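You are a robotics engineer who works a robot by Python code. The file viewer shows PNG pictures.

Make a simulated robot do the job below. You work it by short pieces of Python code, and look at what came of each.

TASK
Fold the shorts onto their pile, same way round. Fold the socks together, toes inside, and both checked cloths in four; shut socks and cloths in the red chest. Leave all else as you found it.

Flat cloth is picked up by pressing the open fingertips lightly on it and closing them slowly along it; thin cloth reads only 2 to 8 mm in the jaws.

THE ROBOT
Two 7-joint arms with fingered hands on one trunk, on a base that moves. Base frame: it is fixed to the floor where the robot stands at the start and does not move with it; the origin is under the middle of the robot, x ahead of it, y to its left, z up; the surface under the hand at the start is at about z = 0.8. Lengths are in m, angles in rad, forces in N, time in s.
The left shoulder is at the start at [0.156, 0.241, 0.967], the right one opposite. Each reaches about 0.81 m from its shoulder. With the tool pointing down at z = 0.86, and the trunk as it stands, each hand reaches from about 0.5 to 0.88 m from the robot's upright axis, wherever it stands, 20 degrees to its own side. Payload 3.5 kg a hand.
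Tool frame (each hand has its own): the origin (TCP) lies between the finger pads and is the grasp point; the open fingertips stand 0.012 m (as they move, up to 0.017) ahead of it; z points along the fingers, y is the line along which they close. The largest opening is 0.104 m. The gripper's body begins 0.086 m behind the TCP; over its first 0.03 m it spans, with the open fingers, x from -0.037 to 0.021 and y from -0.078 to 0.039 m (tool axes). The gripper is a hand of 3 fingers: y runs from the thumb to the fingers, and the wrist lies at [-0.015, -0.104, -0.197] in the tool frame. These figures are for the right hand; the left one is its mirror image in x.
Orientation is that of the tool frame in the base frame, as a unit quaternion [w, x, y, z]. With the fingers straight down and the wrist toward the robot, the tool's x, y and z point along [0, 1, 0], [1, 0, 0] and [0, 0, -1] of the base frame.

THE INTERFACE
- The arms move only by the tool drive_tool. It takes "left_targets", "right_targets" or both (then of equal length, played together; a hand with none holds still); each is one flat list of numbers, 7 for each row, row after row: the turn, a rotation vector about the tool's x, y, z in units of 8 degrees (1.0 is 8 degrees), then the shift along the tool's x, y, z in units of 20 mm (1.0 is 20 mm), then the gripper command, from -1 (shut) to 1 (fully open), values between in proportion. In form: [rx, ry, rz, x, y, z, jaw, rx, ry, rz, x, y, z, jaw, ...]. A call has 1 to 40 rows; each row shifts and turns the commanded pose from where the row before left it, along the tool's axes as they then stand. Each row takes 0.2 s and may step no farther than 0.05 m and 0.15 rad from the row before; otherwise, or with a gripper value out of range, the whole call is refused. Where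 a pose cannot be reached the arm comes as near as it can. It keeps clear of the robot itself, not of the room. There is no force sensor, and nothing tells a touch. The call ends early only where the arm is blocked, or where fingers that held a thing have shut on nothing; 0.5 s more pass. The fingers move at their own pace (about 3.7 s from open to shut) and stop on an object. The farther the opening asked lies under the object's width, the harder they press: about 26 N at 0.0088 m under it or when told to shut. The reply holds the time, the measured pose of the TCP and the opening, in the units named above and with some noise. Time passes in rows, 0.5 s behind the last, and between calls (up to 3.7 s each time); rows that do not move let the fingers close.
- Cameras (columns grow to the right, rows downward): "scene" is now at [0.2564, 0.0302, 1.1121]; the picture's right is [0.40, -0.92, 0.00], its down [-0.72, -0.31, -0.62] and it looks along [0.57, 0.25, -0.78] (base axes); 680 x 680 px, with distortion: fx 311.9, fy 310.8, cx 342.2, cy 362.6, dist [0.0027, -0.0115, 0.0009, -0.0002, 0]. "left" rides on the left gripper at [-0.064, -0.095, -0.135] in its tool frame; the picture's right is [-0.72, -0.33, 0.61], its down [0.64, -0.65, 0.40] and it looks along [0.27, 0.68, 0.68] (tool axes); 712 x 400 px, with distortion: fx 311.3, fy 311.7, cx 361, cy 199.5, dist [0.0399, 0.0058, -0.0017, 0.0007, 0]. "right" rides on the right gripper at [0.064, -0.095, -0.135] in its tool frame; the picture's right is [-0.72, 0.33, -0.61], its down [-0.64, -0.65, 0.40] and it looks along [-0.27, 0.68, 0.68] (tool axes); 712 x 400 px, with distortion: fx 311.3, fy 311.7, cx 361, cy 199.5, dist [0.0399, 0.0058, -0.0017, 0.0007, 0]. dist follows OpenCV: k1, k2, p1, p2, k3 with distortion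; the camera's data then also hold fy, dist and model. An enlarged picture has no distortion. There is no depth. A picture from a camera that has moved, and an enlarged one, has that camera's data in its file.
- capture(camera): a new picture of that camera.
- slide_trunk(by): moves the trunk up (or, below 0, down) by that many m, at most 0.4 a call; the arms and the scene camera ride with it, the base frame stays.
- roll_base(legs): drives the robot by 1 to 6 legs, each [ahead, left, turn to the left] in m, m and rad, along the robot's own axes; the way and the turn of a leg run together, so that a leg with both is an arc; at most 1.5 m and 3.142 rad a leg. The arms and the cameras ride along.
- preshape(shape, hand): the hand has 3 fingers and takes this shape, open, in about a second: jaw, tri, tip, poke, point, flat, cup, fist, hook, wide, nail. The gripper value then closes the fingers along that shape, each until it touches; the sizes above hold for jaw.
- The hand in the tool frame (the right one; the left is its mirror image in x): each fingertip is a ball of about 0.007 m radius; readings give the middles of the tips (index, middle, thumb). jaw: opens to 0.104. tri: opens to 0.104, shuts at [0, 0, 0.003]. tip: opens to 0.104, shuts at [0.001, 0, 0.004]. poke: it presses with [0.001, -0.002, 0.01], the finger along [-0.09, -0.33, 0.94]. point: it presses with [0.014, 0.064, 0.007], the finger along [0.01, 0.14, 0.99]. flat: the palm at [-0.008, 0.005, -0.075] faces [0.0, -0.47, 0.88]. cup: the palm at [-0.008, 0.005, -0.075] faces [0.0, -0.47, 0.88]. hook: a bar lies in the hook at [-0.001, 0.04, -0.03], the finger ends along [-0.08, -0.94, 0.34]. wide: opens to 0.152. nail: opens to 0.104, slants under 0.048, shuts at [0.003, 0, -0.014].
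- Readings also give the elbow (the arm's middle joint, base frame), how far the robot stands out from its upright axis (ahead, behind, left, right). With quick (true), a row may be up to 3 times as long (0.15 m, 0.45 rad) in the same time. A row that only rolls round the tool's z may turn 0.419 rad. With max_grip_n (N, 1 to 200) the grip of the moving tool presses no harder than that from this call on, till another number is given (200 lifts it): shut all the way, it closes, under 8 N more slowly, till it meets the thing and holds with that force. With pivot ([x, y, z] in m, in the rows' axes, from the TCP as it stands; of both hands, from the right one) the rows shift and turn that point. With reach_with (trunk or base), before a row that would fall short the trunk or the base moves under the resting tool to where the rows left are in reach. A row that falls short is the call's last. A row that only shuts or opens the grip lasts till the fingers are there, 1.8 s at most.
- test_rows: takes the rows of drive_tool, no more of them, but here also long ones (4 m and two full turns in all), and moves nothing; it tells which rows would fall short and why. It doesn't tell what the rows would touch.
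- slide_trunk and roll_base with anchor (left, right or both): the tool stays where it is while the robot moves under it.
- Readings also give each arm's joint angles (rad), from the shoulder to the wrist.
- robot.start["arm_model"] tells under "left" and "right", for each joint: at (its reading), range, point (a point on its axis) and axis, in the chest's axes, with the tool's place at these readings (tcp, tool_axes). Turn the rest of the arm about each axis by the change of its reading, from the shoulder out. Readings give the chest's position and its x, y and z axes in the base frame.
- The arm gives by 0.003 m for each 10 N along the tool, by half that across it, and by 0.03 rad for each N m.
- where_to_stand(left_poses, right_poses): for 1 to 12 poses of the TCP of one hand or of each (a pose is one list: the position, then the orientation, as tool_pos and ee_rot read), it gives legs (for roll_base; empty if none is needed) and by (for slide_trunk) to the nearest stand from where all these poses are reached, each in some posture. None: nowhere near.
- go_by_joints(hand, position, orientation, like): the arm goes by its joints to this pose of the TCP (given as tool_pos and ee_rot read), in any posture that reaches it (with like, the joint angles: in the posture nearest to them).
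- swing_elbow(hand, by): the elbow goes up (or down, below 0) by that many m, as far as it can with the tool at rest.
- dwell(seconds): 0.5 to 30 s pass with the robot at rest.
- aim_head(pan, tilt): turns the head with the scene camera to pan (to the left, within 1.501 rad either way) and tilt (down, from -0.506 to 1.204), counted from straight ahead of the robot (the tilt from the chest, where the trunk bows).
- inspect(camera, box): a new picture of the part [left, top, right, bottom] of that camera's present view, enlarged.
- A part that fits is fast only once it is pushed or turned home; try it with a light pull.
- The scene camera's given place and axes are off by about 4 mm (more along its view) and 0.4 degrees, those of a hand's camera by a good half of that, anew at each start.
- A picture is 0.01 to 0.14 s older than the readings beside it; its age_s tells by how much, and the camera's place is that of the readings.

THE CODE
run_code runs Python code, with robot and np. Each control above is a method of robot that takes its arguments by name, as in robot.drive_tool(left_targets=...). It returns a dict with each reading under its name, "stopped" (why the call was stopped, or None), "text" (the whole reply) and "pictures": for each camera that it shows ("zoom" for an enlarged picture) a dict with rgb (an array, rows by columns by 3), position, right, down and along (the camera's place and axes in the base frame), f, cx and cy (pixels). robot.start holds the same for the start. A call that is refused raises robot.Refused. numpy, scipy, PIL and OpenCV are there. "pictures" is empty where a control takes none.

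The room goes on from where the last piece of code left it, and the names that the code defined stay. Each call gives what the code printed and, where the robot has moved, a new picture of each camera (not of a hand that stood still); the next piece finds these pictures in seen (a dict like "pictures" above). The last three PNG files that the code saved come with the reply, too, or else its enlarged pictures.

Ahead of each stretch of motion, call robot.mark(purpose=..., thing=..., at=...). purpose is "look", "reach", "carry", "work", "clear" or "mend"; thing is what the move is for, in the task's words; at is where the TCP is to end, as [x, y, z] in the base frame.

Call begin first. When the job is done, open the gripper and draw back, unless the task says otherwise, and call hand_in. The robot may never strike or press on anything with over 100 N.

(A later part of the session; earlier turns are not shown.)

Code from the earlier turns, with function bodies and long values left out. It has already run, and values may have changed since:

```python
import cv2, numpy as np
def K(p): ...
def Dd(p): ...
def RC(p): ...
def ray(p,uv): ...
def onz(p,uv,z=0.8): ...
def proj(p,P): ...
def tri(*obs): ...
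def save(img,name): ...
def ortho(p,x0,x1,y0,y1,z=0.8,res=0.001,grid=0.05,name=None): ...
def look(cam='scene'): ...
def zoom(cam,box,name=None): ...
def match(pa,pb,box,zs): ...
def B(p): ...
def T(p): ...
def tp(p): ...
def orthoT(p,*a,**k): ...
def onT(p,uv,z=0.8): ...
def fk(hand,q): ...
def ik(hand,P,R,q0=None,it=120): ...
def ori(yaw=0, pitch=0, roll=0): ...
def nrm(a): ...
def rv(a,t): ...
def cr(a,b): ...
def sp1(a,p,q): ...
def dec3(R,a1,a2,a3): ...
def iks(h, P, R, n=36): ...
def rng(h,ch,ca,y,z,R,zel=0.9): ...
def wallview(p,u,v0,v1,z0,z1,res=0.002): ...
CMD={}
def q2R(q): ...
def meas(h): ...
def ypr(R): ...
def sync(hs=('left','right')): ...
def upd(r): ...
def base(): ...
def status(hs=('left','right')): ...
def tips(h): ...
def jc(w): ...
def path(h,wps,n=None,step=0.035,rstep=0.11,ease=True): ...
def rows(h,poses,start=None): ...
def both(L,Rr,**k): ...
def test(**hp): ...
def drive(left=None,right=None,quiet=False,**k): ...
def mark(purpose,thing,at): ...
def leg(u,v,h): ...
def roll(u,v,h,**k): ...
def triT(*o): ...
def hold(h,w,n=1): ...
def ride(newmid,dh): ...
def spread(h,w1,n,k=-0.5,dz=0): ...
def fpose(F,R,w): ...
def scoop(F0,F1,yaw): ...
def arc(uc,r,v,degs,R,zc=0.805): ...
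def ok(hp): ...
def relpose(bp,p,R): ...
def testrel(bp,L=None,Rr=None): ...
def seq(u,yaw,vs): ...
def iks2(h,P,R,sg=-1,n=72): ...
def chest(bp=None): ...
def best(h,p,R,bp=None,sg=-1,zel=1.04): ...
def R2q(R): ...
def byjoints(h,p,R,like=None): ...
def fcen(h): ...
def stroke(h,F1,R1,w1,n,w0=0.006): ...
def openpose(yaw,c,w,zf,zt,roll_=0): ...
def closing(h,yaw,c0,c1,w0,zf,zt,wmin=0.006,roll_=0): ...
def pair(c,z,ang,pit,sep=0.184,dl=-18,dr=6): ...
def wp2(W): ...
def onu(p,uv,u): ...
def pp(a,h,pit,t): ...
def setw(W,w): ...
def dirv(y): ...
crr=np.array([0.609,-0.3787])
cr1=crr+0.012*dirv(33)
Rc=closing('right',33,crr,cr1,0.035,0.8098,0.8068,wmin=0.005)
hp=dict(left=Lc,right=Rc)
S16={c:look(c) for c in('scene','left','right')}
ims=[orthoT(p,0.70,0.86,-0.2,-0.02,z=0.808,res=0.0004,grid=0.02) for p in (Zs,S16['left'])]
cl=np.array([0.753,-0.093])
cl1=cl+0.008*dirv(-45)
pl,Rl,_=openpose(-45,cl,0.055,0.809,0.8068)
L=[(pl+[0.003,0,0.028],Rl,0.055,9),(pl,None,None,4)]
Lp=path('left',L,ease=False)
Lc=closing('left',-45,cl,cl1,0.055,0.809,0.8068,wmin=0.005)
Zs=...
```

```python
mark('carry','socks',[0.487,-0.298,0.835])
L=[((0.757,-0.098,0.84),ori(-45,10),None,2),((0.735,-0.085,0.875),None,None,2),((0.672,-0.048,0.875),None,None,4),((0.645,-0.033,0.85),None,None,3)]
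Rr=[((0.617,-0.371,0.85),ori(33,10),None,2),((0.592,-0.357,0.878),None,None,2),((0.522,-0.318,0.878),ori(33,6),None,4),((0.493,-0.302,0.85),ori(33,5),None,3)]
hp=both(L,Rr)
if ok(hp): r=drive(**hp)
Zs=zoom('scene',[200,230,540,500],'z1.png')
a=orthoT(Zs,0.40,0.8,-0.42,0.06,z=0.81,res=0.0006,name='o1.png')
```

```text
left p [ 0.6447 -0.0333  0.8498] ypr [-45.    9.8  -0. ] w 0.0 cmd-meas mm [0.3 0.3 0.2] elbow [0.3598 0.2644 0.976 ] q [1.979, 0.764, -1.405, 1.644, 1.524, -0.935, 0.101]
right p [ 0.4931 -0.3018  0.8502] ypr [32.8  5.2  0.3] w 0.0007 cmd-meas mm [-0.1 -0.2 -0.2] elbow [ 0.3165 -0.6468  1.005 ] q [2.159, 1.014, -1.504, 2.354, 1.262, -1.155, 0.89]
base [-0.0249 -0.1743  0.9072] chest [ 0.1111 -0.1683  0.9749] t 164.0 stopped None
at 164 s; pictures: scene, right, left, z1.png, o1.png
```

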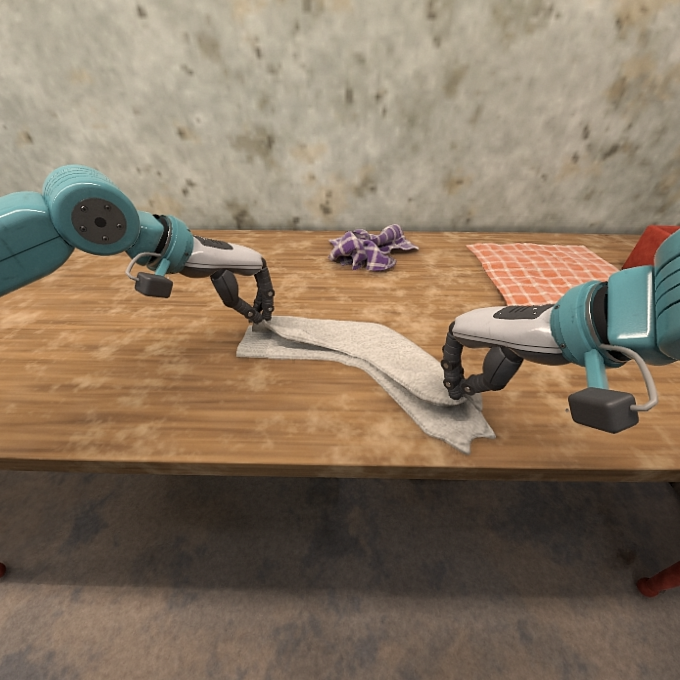

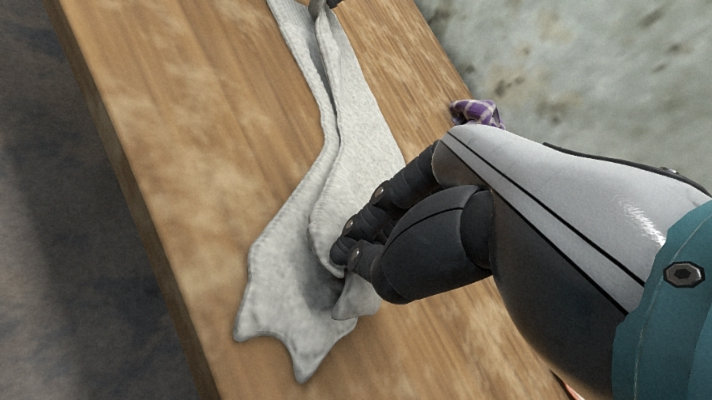

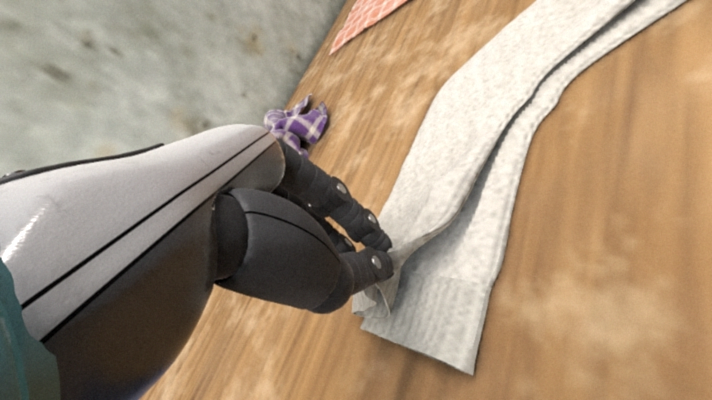

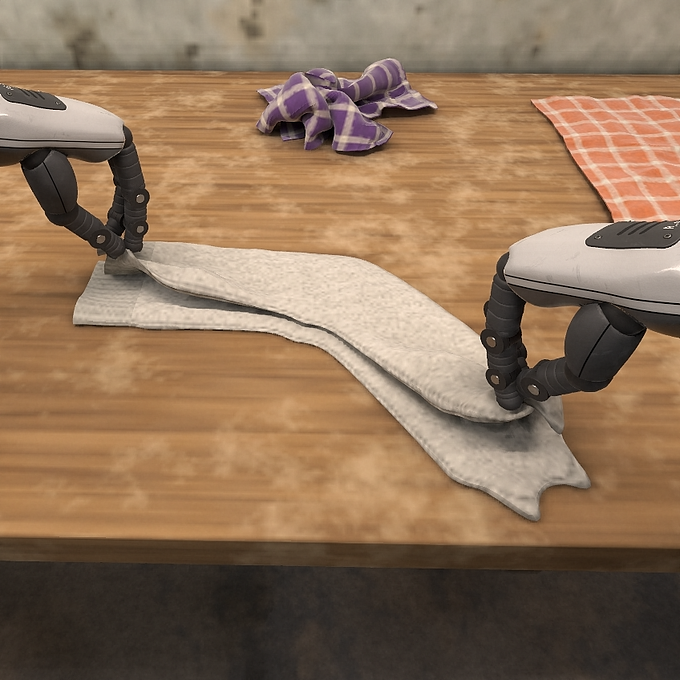

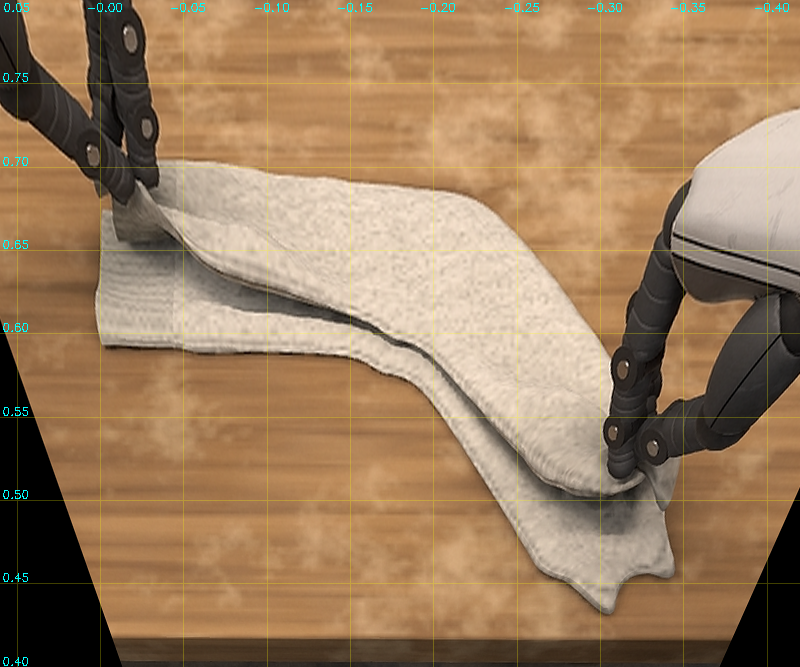

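```python
L=[((0.626,-0.027,0.827),None,None,4)]
Rr=[((0.478,-0.297,0.827),ori(33,3),None,4)]
hp=both(L,Rr)
if ok(hp):
    r=drive(**hp)
    mark('clear','socks',[0.47,-0.305,0.9])
    L=[((0.620,-0.021,0.828),ori(-45,0),0.04,6),((0.61,0.0,0.87),None,None,2),((0.62,0.03,0.92),ori(-55,0),0.05,3)]
    Rr=[((0.471,-0.302,0.828),ori(33,0),0.04,6),((0.468,-0.304,0.865),None,None,2),((0.47,-0.305,0.90),None,0.06,3)]
    hp=both(L,Rr,ease=False)
    if ok(hp): r=drive(**hp)
Zs=zoom('scene',[200,230,540,500],'z1.png')
a=orthoT(Zs,0.40,0.8,-0.42,0.06,z=0.81,res=0.0006,name='o1.png')
```

```text
left p [ 0.6267 -0.0271  0.8271] ypr [-45.    9.8  -0. ] w 0.0 cmd-meas mm [-0.7  0.1 -0.1] elbow [0.3477 0.2794 0.966 ] q [1.934, 0.827, -1.415, 1.747, 1.468, -0.897, 0.148]
right p [ 0.4782 -0.2966  0.8272] ypr [32.8  3.   0.2] w 0.0007 cmd-meas mm [-0.2 -0.4 -0.2] elbow [ 0.3225 -0.643   0.998 ] q [2.119, 0.995, -1.529, 2.4, 1.208, -1.18, 0.955]
base [-0.0249 -0.1743  0.9072] chest [ 0.1112 -0.1684  0.9749] t 166.1 stopped None
left p [0.6196 0.0294 0.921 ] ypr [-55.    0.2  -0.2] w 0.0485 cmd-meas mm [ 0.4  0.6 -1. ] elbow [0.3549 0.2655 1.013 ] q [2.124, 0.768, -1.318, 1.442, 1.819, -1.323, -0.26]
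right p [ 0.4701 -0.305   0.9003] ypr [32.8  0.3  0.2] w 0.0589 cmd-meas mm [-0.1 -0.  -0.3] elbow [ 0.3182 -0.639   1.035 ] q [2.297, 0.972, -1.424, 2.304, 1.522, -1.306, 0.852]
base [-0.0249 -0.1743  0.9072] chest [ 0.1111 -0.1683  0.9751] t 169.0 stopped None
at 169 s; pictures: scene, right, left, z1.png, o1.png
```

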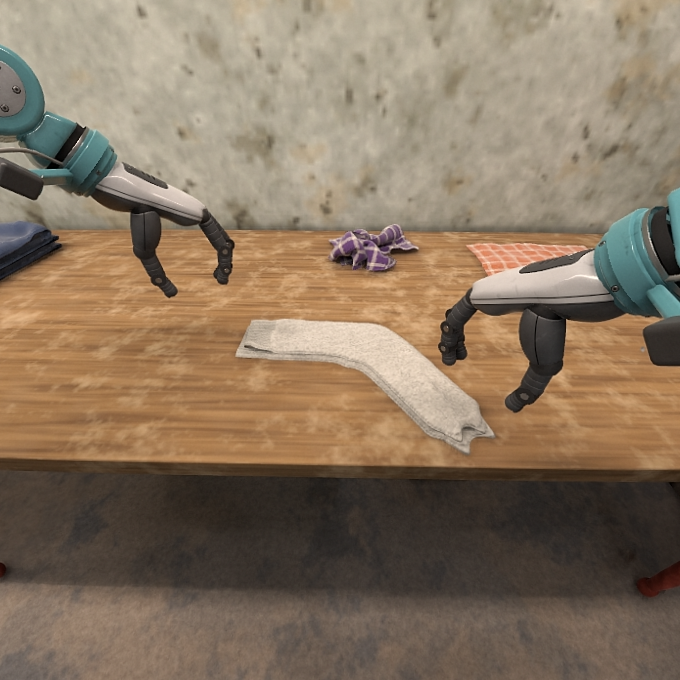

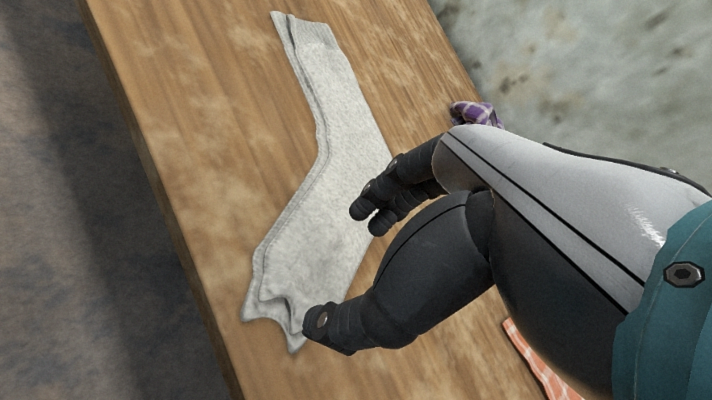

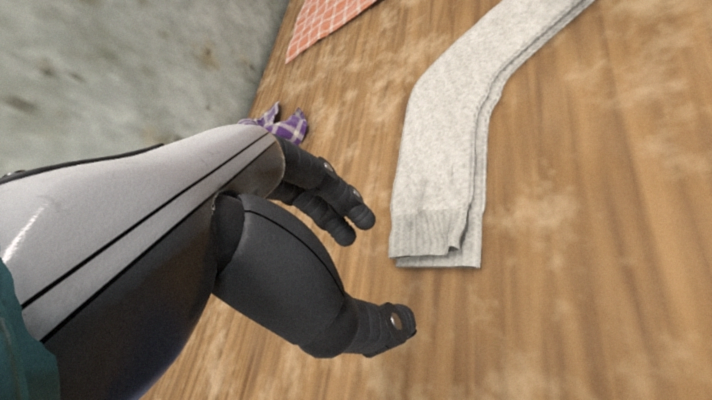

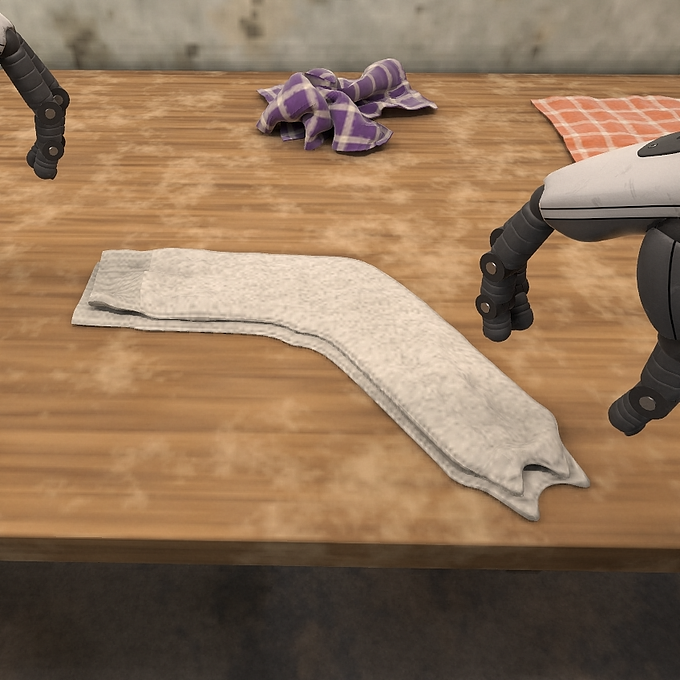

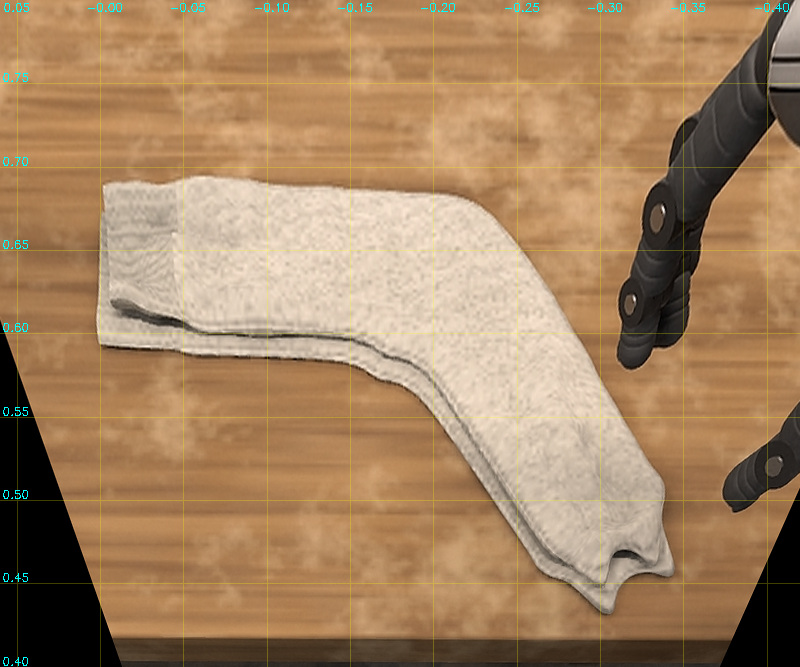

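```python
cl=np.array([0.640,-0.0225]);crr=np.array([0.4815,-0.302]);cr1=crr+0.012*dirv(33)
pl,Rl,_=openpose(-82,cl,0.055,0.8125,0.8068);pr,Rr_,_=openpose(33,crr,0.055,0.8125,0.8068)
L=[(pl+[0,0.003,0.04],Rl,0.055,5),(pl,None,None,4)]
Rr=[(pr+[0,0,0.035],Rr_,0.055,5),(pr,None,None,4)]
hp=both(L,Rr);mark('reach','socks',pr)
Rc=closing('right',33,crr,cr1,0.055,0.812,0.8068,wmin=0.010)
if ok(dict(left=hp['left']+[hp['left'][-1]]*len(Rc),right=hp['right']+Rc)):
    r=drive(**hp);print(tips('left'),tips('right'))
```

```text
left p [ 0.6398 -0.0223  0.8156] ypr [-82.    5.8  -0.1] w 0.0541 cmd-meas mm [ 0.2 -0.2 -2.3] elbow [0.39   0.2208 0.951 ] q [1.866, 0.586, -1.267, 1.176, 1.979, -1.293, -0.909]
right p [ 0.4817 -0.3019  0.8151] ypr [32.9  5.6 -0.2] w 0.0547 cmd-meas mm [-0.2 -0.1 -1.8] elbow [ 0.3135 -0.6513  0.989 ] q [2.082, 1.038, -1.559, 2.429, 1.11, -1.127, 0.963]
base [-0.0249 -0.1743  0.9072] chest [ 0.1108 -0.1684  0.9747] t 171.6 stopped None
[[ 0.6386 -0.0576  0.8145]
 [ 0.6556 -0.0548  0.8155]
 [ 0.6354  0.0129  0.8088]] [[ 0.5074 -0.2775  0.815 ]
 [ 0.5171 -0.2917  0.8148]
 [ 0.4528 -0.3201  0.8085]]
at 172 s; pictures: scene, right, left
```

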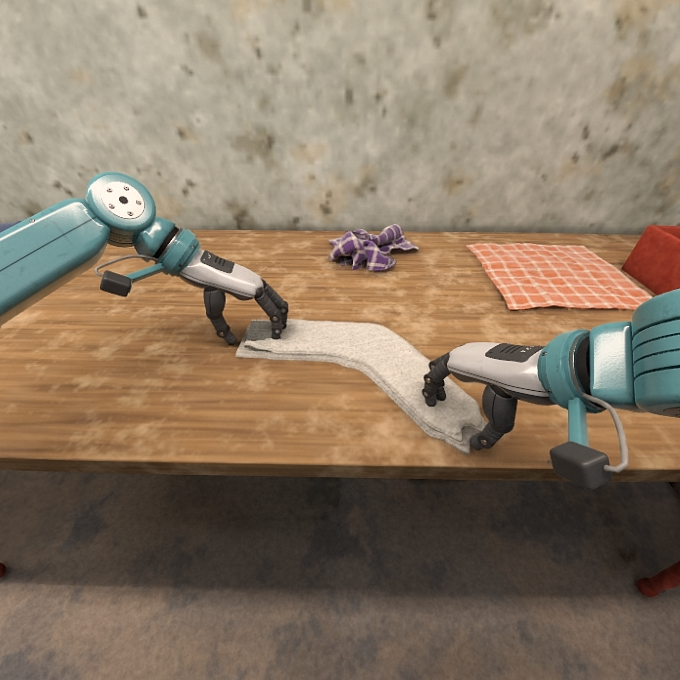

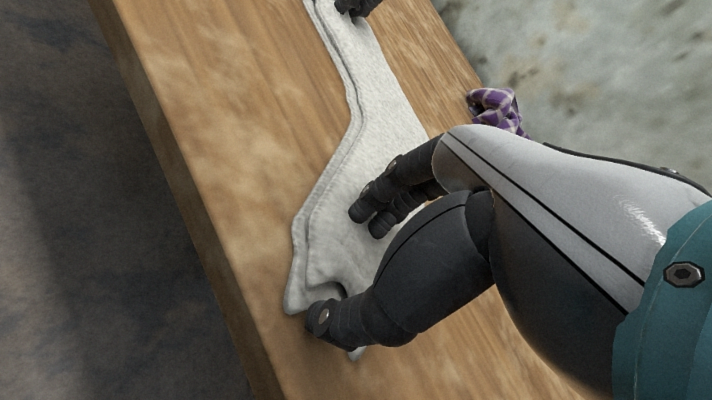

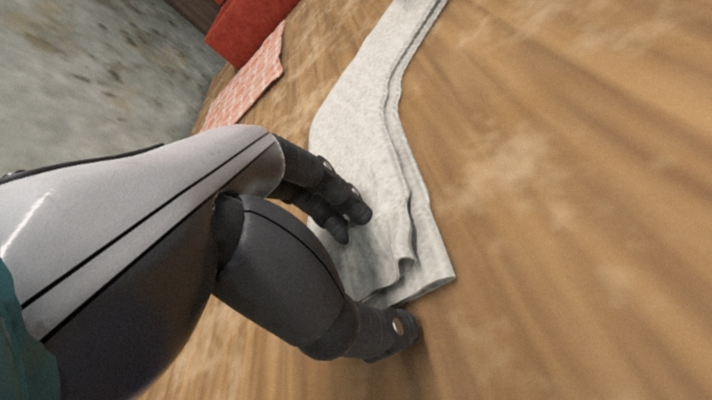

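```python
cr1=crr+0.017*dirv(33)
Rc=closing('right',33,crr,cr1,0.055,0.8132,0.8064,wmin=0.010)
mark('work','socks',Rc[-1][0])
if ok(dict(right=Rc)):
    r=drive(right=Rc)
    Rr=[(np.r_[cr1+0.004*dirv(33),0.835],ori(33,8),None,2),(np.r_[cr1+0.025*dirv(33),0.865],ori(35,0),None,3)]
    r=drive(right=path('right',Rr))
    Zs=zoom('scene',[340,290,540,490],'z1.png');zoom('right',[230,150,450,380],'z2.png')
```

```text
right p [ 0.4964 -0.2933  0.8138] ypr [33.1 18.6  0. ] w 0.0069 cmd-meas mm [-0.6  0.5 -0.5] elbow [ 0.2951 -0.6646  0.965 ] q [1.944, 1.117, -1.553, 2.51, 0.747, -0.986, 1.091]
base [-0.0249 -0.1743  0.9072] chest [ 0.111  -0.1684  0.9746] t 174.5 stopped None
right p [ 0.5166 -0.2791  0.8648] ypr [35. -0.  0.] w 0.0044 cmd-meas mm [0.1 0.  0.2] elbow [ 0.3496 -0.6132  1.022 ] q [2.208, 0.853, -1.508, 2.155, 1.405, -1.208, 0.782]
base [-0.0249 -0.1743  0.9072] chest [ 0.1113 -0.1683  0.9742] t 176.4 stopped None
at 176 s; pictures: scene, right, z1.png, z2.png
```

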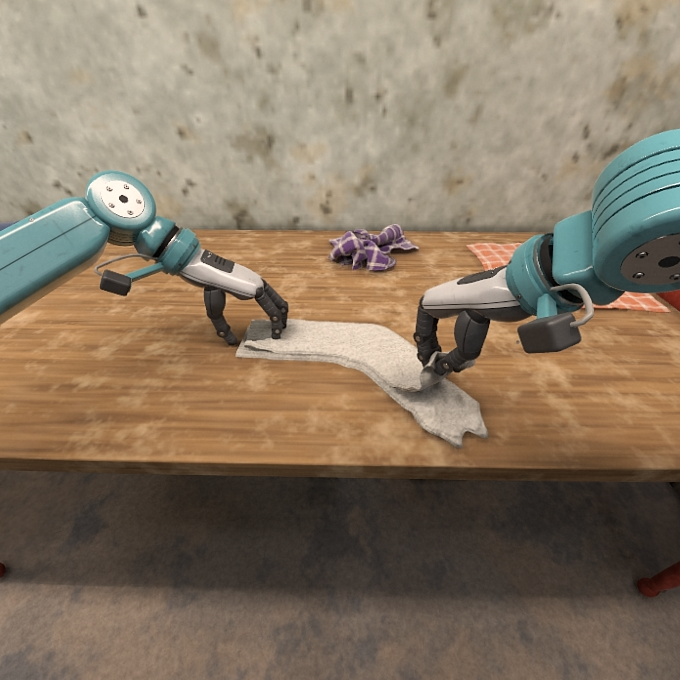

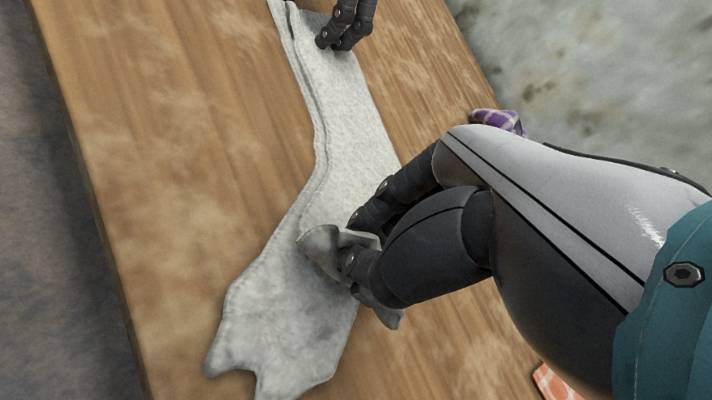

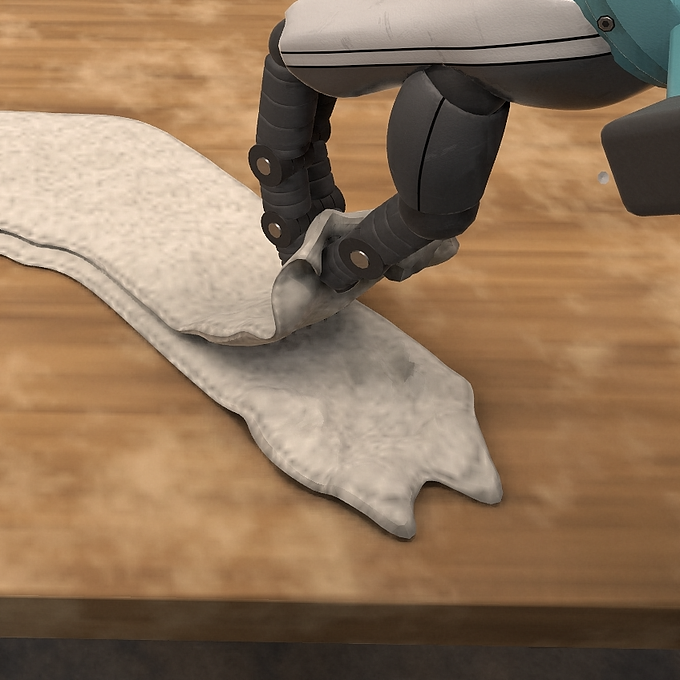

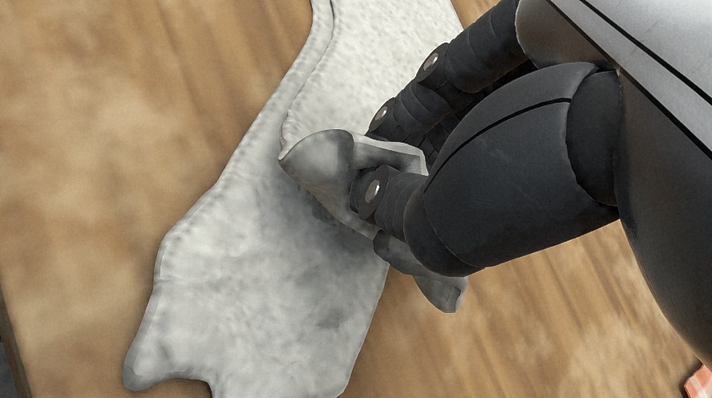

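```python
mark('work','socks',[0.607,-0.195,0.835])
Rr=[((0.553,-0.255,0.885),ori(40,-10),None,3),((0.583,-0.222,0.862),ori(45,-20),None,3),((0.606,-0.196,0.832),ori(47,-28),None,3)]
hp=dict(right=path('right',Rr))
if ok(hp): r=drive(**hp)
Zs=zoom('scene',[300,260,540,490],'z1.png')
```

```text
right p [ 0.6062 -0.1962  0.8327] ypr [ 46.8 -27.7  -0.1] w 0.0044 cmd-meas mm [-0.2  0.2 -0.7] elbow [ 0.4308 -0.413   1.023 ] q [2.147, 0.127, -1.583, 1.045, 1.705, -1.511, 0.124]
base [-0.0249 -0.1743  0.9072] chest [ 0.1108 -0.1684  0.9753] t 179.2 stopped None
at 179 s; pictures: scene, right, z1.png
```

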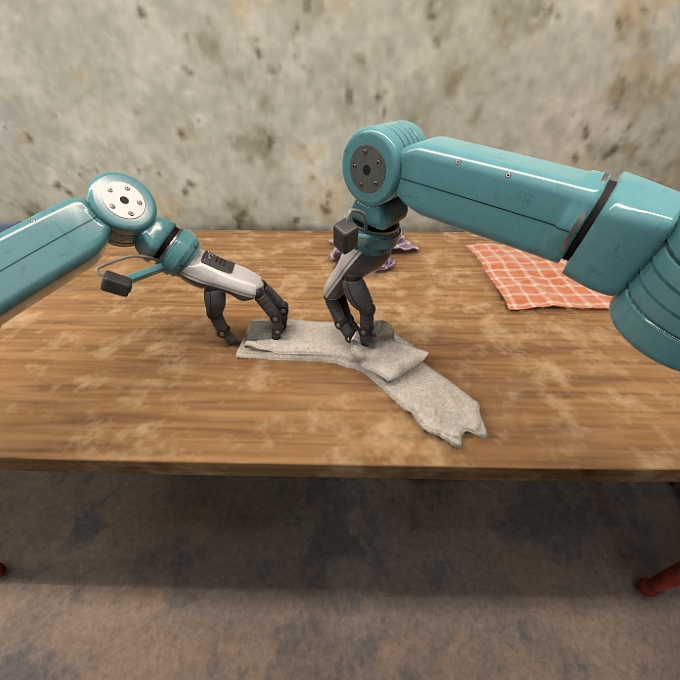

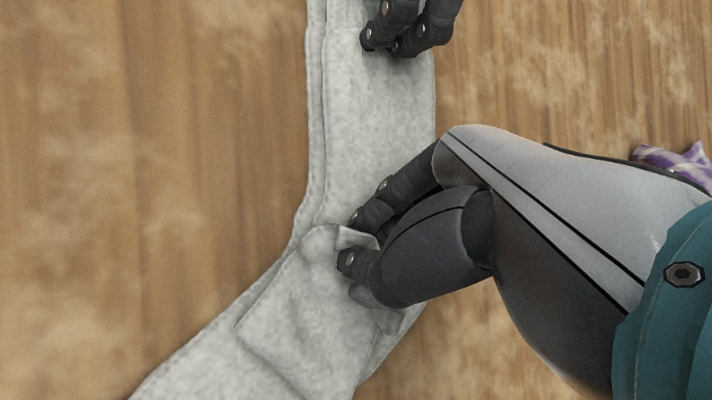

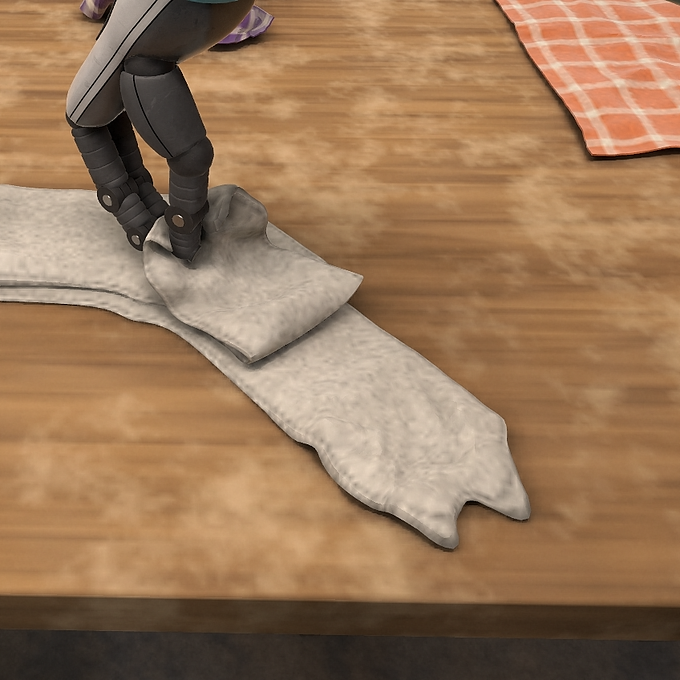

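```python
nt=onT(Zs,[(468,502),(452,548),(528,516)],0.805);print(nt, onT(Zs,[(250,361),(362,277)],0.818))
p0=CMD['right'][0];d=np.r_[dirv(47),0]
mark('clear','socks',[0.495,-0.293,0.86])
Rr=[(p0+0.033*d+[0,0,0.001],ori(47,-3),0.035,7),(p0+0.035*d+[0,0,0.045],None,0.05,3),((0.53,-0.268,0.885),ori(37,3),0.06,4),((0.495,-0.293,0.855),ori(33,3),0.06,3)]
hp=dict(right=path('right',Rr,ease=False))
if ok(hp): r=drive(**hp)
Zs=zoom('scene',[300,260,540,490],'z1.png')
a=orthoT(look('right'),0.40,0.72,-0.40,-0.05,z=0.808,res=0.0005,grid=0.02,name='o1.png')
```

```text
[[ 0.466  -0.3129  0.805 ]
 [ 0.4434 -0.3002  0.805 ]
 [ 0.4593 -0.3364  0.805 ]] [[ 0.5357 -0.2246  0.818 ]
 [ 0.5979 -0.2896  0.818 ]]
right p [ 0.4947 -0.2932  0.8553] ypr [32.9  3.1 -0.2] w 0.0589 cmd-meas mm [ 0.3  0.2 -0.3] elbow [ 0.3283 -0.6351  1.016 ] q [2.211, 0.955, -1.529, 2.313, 1.311, -1.185, 0.899]
base [-0.0249 -0.1743  0.9072] chest [ 0.1113 -0.1682  0.9741] t 183.1 stopped None
at 183 s; pictures: scene, right, z1.png, o1.png
```

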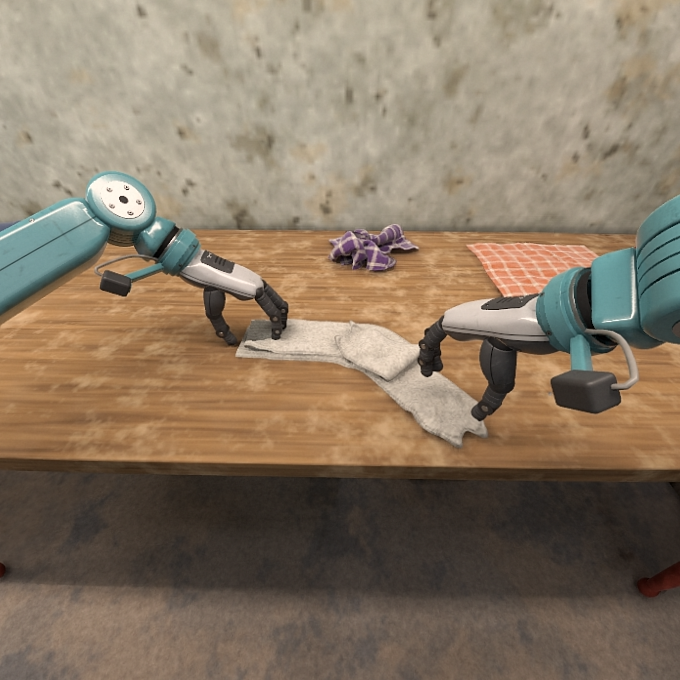

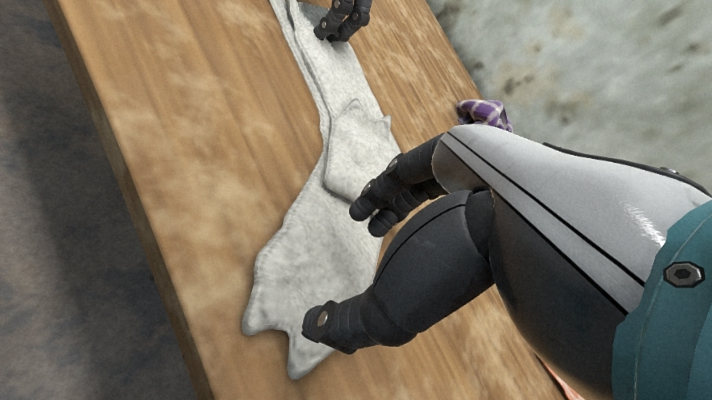

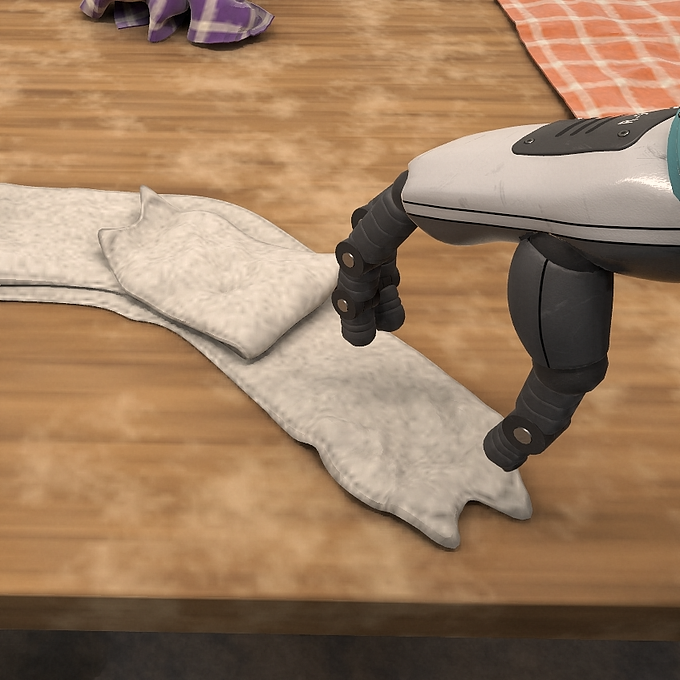

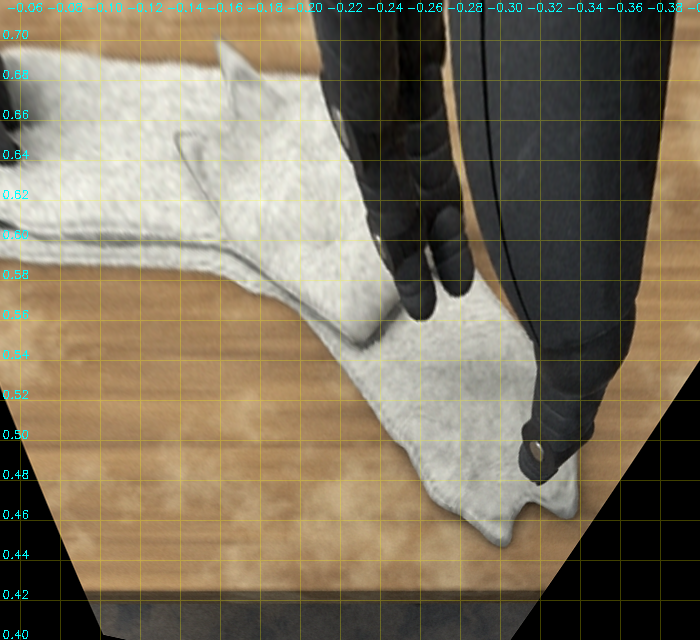

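```python
crr=np.array([0.490,-0.2985]);cr1=crr+0.008*dirv(33)
pr,Rr_,_=openpose(33,crr,0.055,0.809,0.8062)
Rp=path('right',[(pr+[0,0,0.018],Rr_,0.055,2),(pr,None,None,3)])
Rc=closing('right',33,crr,cr1,0.055,0.8088,0.8062,wmin=0.006)
mark('reach','socks',pr)
if ok(dict(right=Rp+Rc)):
    r=drive(right=Rp+Rc)
    mark('work','socks',[0.52,-0.279,0.865])
    Rr=[(np.r_[cr1+0.004*dirv(33),0.835],ori(33,6),None,2),(np.r_[cr1+0.025*dirv(33),0.865],ori(35,0),None,3)]
    r=drive(right=path('right',Rr))
    Zs=zoom('scene',[340,290,540,490],'z1.png')
```

```text
right p [ 0.4969 -0.2945  0.8114] ypr [32.9 10.2 -0. ] w 0.0067 cmd-meas mm [-0.2  0.4 -0.3] elbow [ 0.3135 -0.6513  0.985 ] q [2.07, 1.042, -1.604, 2.424, 0.981, -1.045, 1.011]
base [-0.0249 -0.1743  0.9072] chest [ 0.111  -0.1683  0.9746] t 187.6 stopped None
right p [ 0.5176 -0.2811  0.8652] ypr [34.7  0.  -0.1] w 0.0002 cmd-meas mm [ 0.   0.6 -0.2] elbow [ 0.3484 -0.614   1.025 ] q [2.22, 0.855, -1.524, 2.152, 1.405, -1.203, 0.785]
base [-0.0249 -0.1743  0.9072] chest [ 0.111  -0.1684  0.9746] t 189.5 stopped None
at 190 s; pictures: scene, right, z1.png
```

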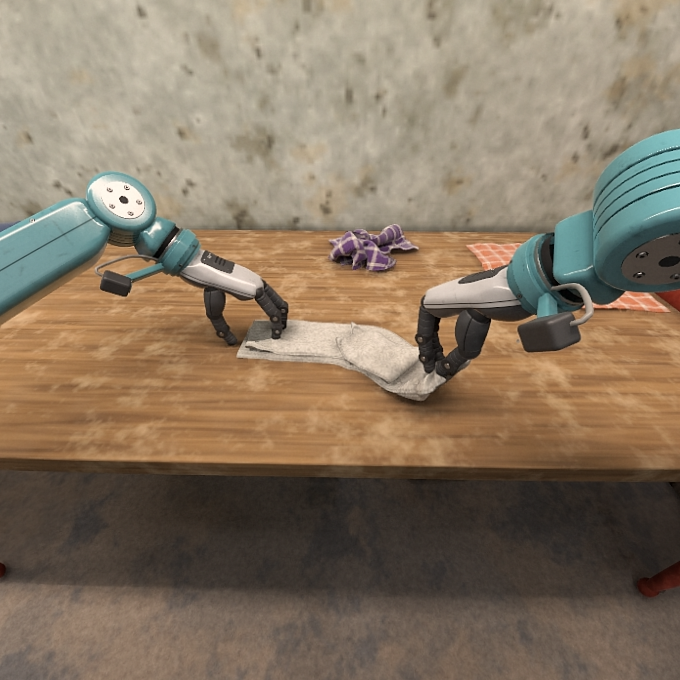

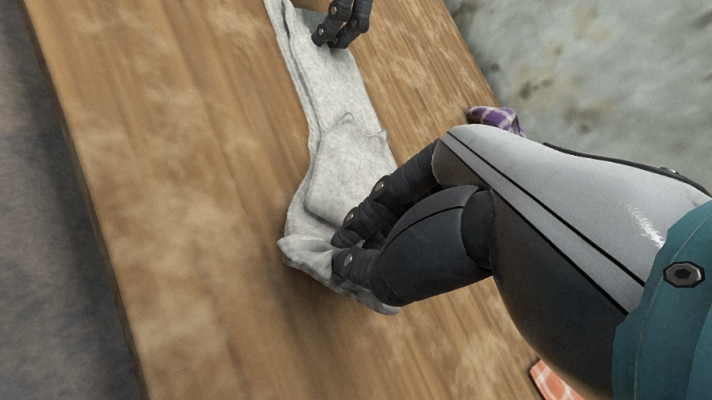

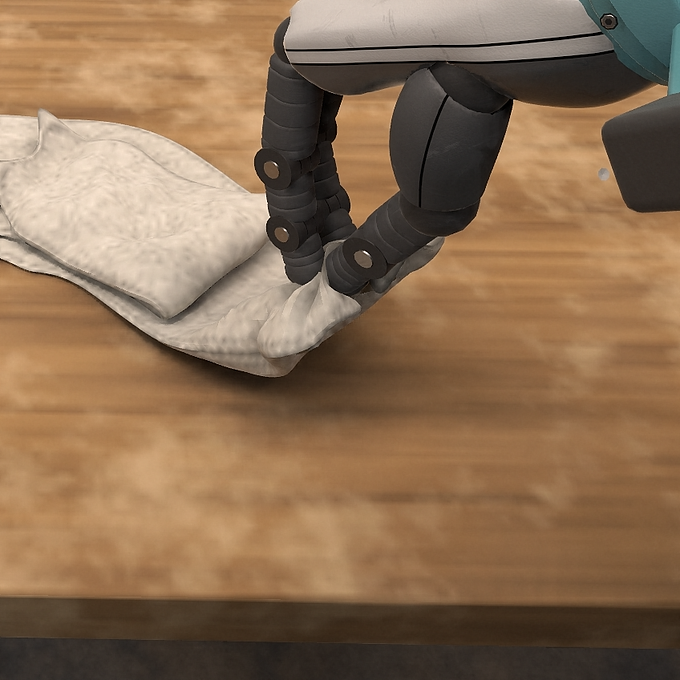

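```python
mark('work','socks',[0.598,-0.208,0.838])
Rr=[((0.548,-0.258,0.885),ori(40,-10),None,3),((0.576,-0.230,0.865),ori(45,-20),None,3),((0.597,-0.207,0.838),ori(47,-28),None,3)]
hp=dict(right=path('right',Rr))
if ok(hp):
    r=drive(**hp)
    p0=CMD['right'][0];d=np.r_[dirv(47),0]
    mark('clear','socks',[0.56,-0.40,0.93])
    Rr=[(p0+0.035*d+[0,0,0.001],ori(47,-3),0.035,7),(p0+0.037*d+[0,0,0.045],None,0.05,3),((0.56,-0.40,0.93),ori(30,3),0.07,7)]
    hp=dict(right=path('right',Rr,ease=False))
    if ok(hp): r=drive(**hp)
Zs=zoom('scene',[220,250,470,460],'z1.png')
a=orthoT(Zs,0.46,0.74,-0.34,0.04,z=0.82,res=0.0005,grid=0.02,name='o1.png')
```

```text
right p [ 0.5974 -0.2079  0.8381] ypr [ 46.8 -27.9   0.2] w 0.0002 cmd-meas mm [-0.4  0.9 -0.1] elbow [ 0.4301 -0.4303  1.028 ] q [2.169, 0.183, -1.595, 1.131, 1.73, -1.513, 0.154]
base [-0.0249 -0.1743  0.9072] chest [ 0.1112 -0.1684  0.9743] t 192.7 stopped None
Traceback (most recent call last):
  File "code80", line 11, in <module>
    if ok(hp): r=drive(**hp)
                 ~~~~~^^^^^^
  File "code10", line 67, in drive
    r=robot.drive_tool(**{h+'_targets':rows(h,p[i:i+40]) for h,p in hp.items()},**k);upd(r)
Refused: row 17 steps farther than a row can; nothing moved
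at 193 s; pictures: scene, right
```

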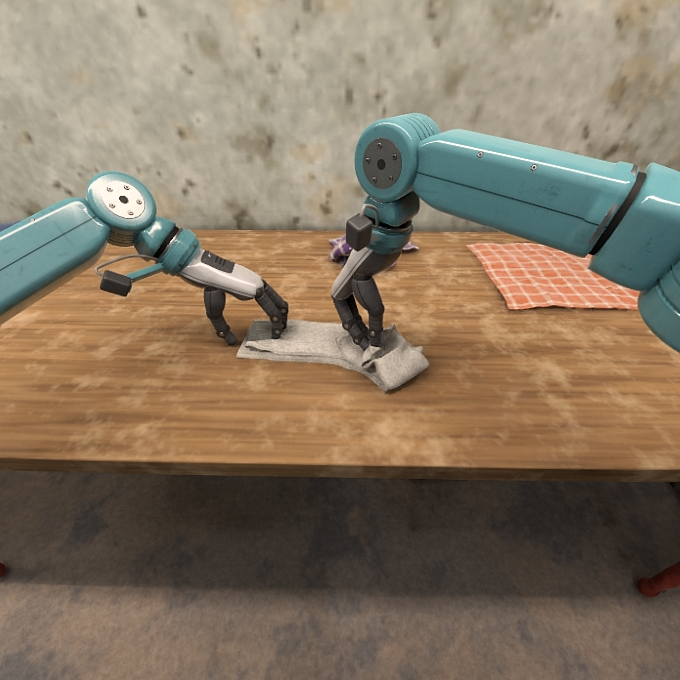

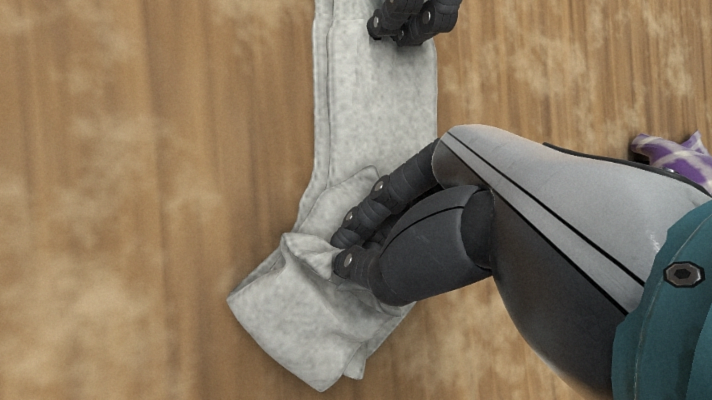

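```python
p0=CMD['right'][0];d=np.r_[dirv(47),0]
Rr=[(p0+0.008*d+[0,0,-0.003],ori(47,-25),0.012,2),(p0+0.052*d+[0,0,-0.005],ori(47,0),0.035,7),(p0+0.055*d+[0,0,0.045],None,0.05,3),((0.585,-0.33,0.925),ori(35,3),0.07,7),((0.56,-0.40,0.93),ori(30,3),0.07,4)]
hp=dict(right=path('right',Rr,ease=False))
if ok(hp): r=drive(**hp)
Zs=zoom('scene',[220,250,470,460],'z1.png')
a=orthoT(Zs,0.46,0.74,-0.34,0.04,z=0.82,res=0.0005,grid=0.02,name='o1.png')
```

```text
right p [ 0.5598 -0.4008  0.9297] ypr [30.2  3.2  0.1] w 0.0683 cmd-meas mm [0.2 0.8 0.3] elbow [ 0.2883 -0.6631  1.022 ] q [2.297, 1.107, -1.447, 1.95, 1.616, -1.248, 0.393]
base [-0.0249 -0.1743  0.9072] chest [ 0.1115 -0.1683  0.9735] t 197.7 stopped None
at 198 s; pictures: scene, right, z1.png, o1.png
```

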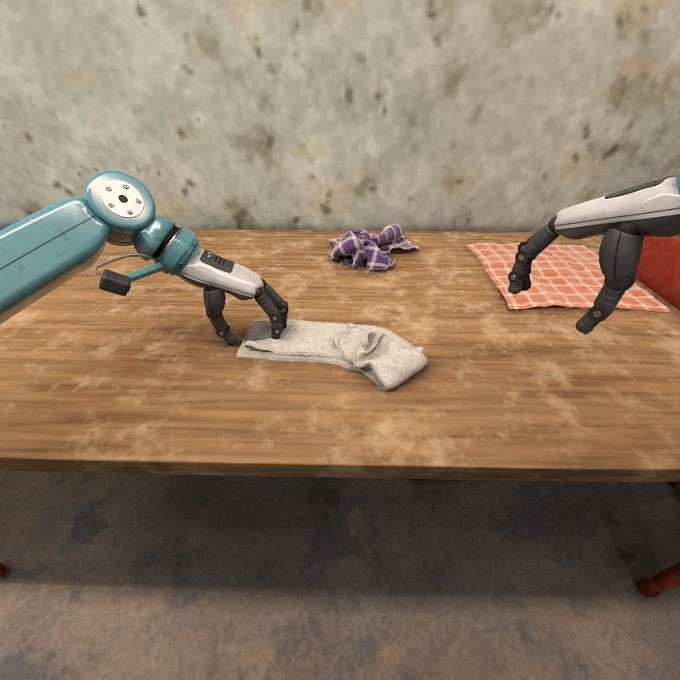

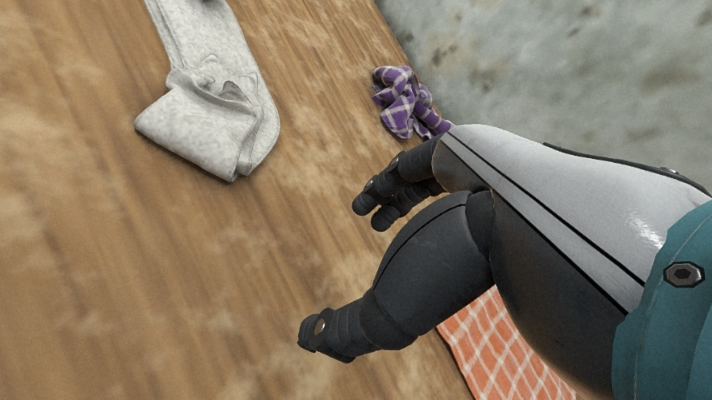

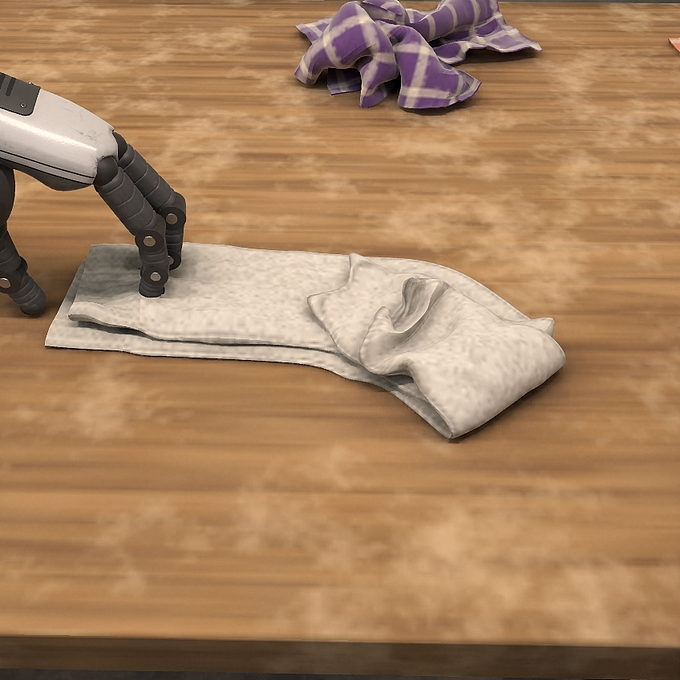

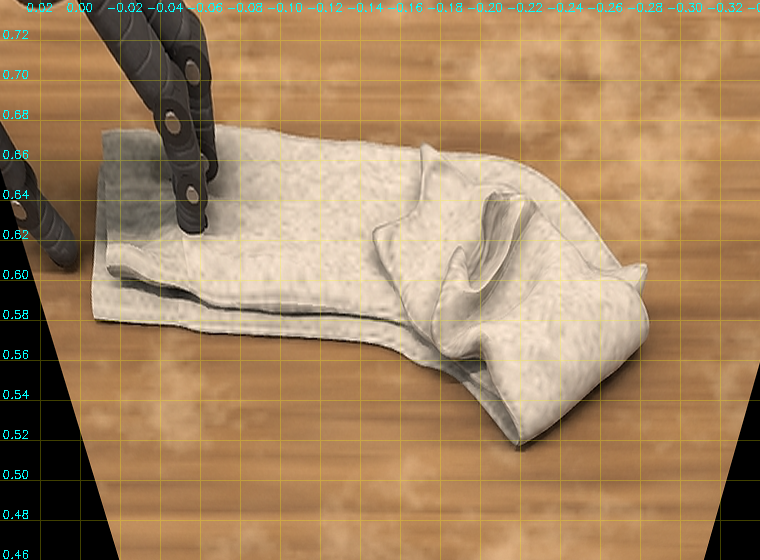

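```python
cl1=cl+0.002*dirv(-82)
Lc=closing('left',-82,cl,cl1,0.055,0.812,0.8055,wmin=0.012)
mark('work','socks',[0.641,-0.05,0.865])
if ok(dict(left=Lc)):
    r=drive(left=Lc);print(tips('left'))
    L=[(np.r_[cl1+0.003*dirv(-88),0.835],ori(-83,8),None,2),(np.r_[cl1+0.028*dirv(-92),0.868],ori(-86,0),None,3)]
    r=drive(left=path('left',L))
Zs=zoom('scene',[190,250,440,460],'z1.png')
```

```text
left p [ 0.6399 -0.0242  0.8138] ypr [-82.   16.4  -0.2] w 0.0074 cmd-meas mm [ 0.3 -0.3 -1.5] elbow [0.378  0.2358 0.925 ] q [1.759, 0.641, -1.164, 1.201, 2.079, -1.225, -1.005]
base [-0.0249 -0.1743  0.9072] chest [ 0.1117 -0.1684  0.9734] t 200.5 stopped None
[[ 0.6405 -0.0351  0.8142]
 [ 0.6532 -0.0312  0.8146]
 [ 0.6408 -0.0182  0.8112]]
left p [ 0.6396 -0.0527  0.8684] ypr [-85.9  -0.1  -0.1] w 0.0014 cmd-meas mm [-0.3  0.2 -0.4] elbow [0.4092 0.1777 0.991 ] q [2.014, 0.431, -1.293, 1.047, 1.96, -1.44, -0.867]
base [-0.0249 -0.1743  0.9072] chest [ 0.111  -0.1683  0.9751] t 202.5 stopped None
at 202 s; pictures: scene, left, z1.png
```

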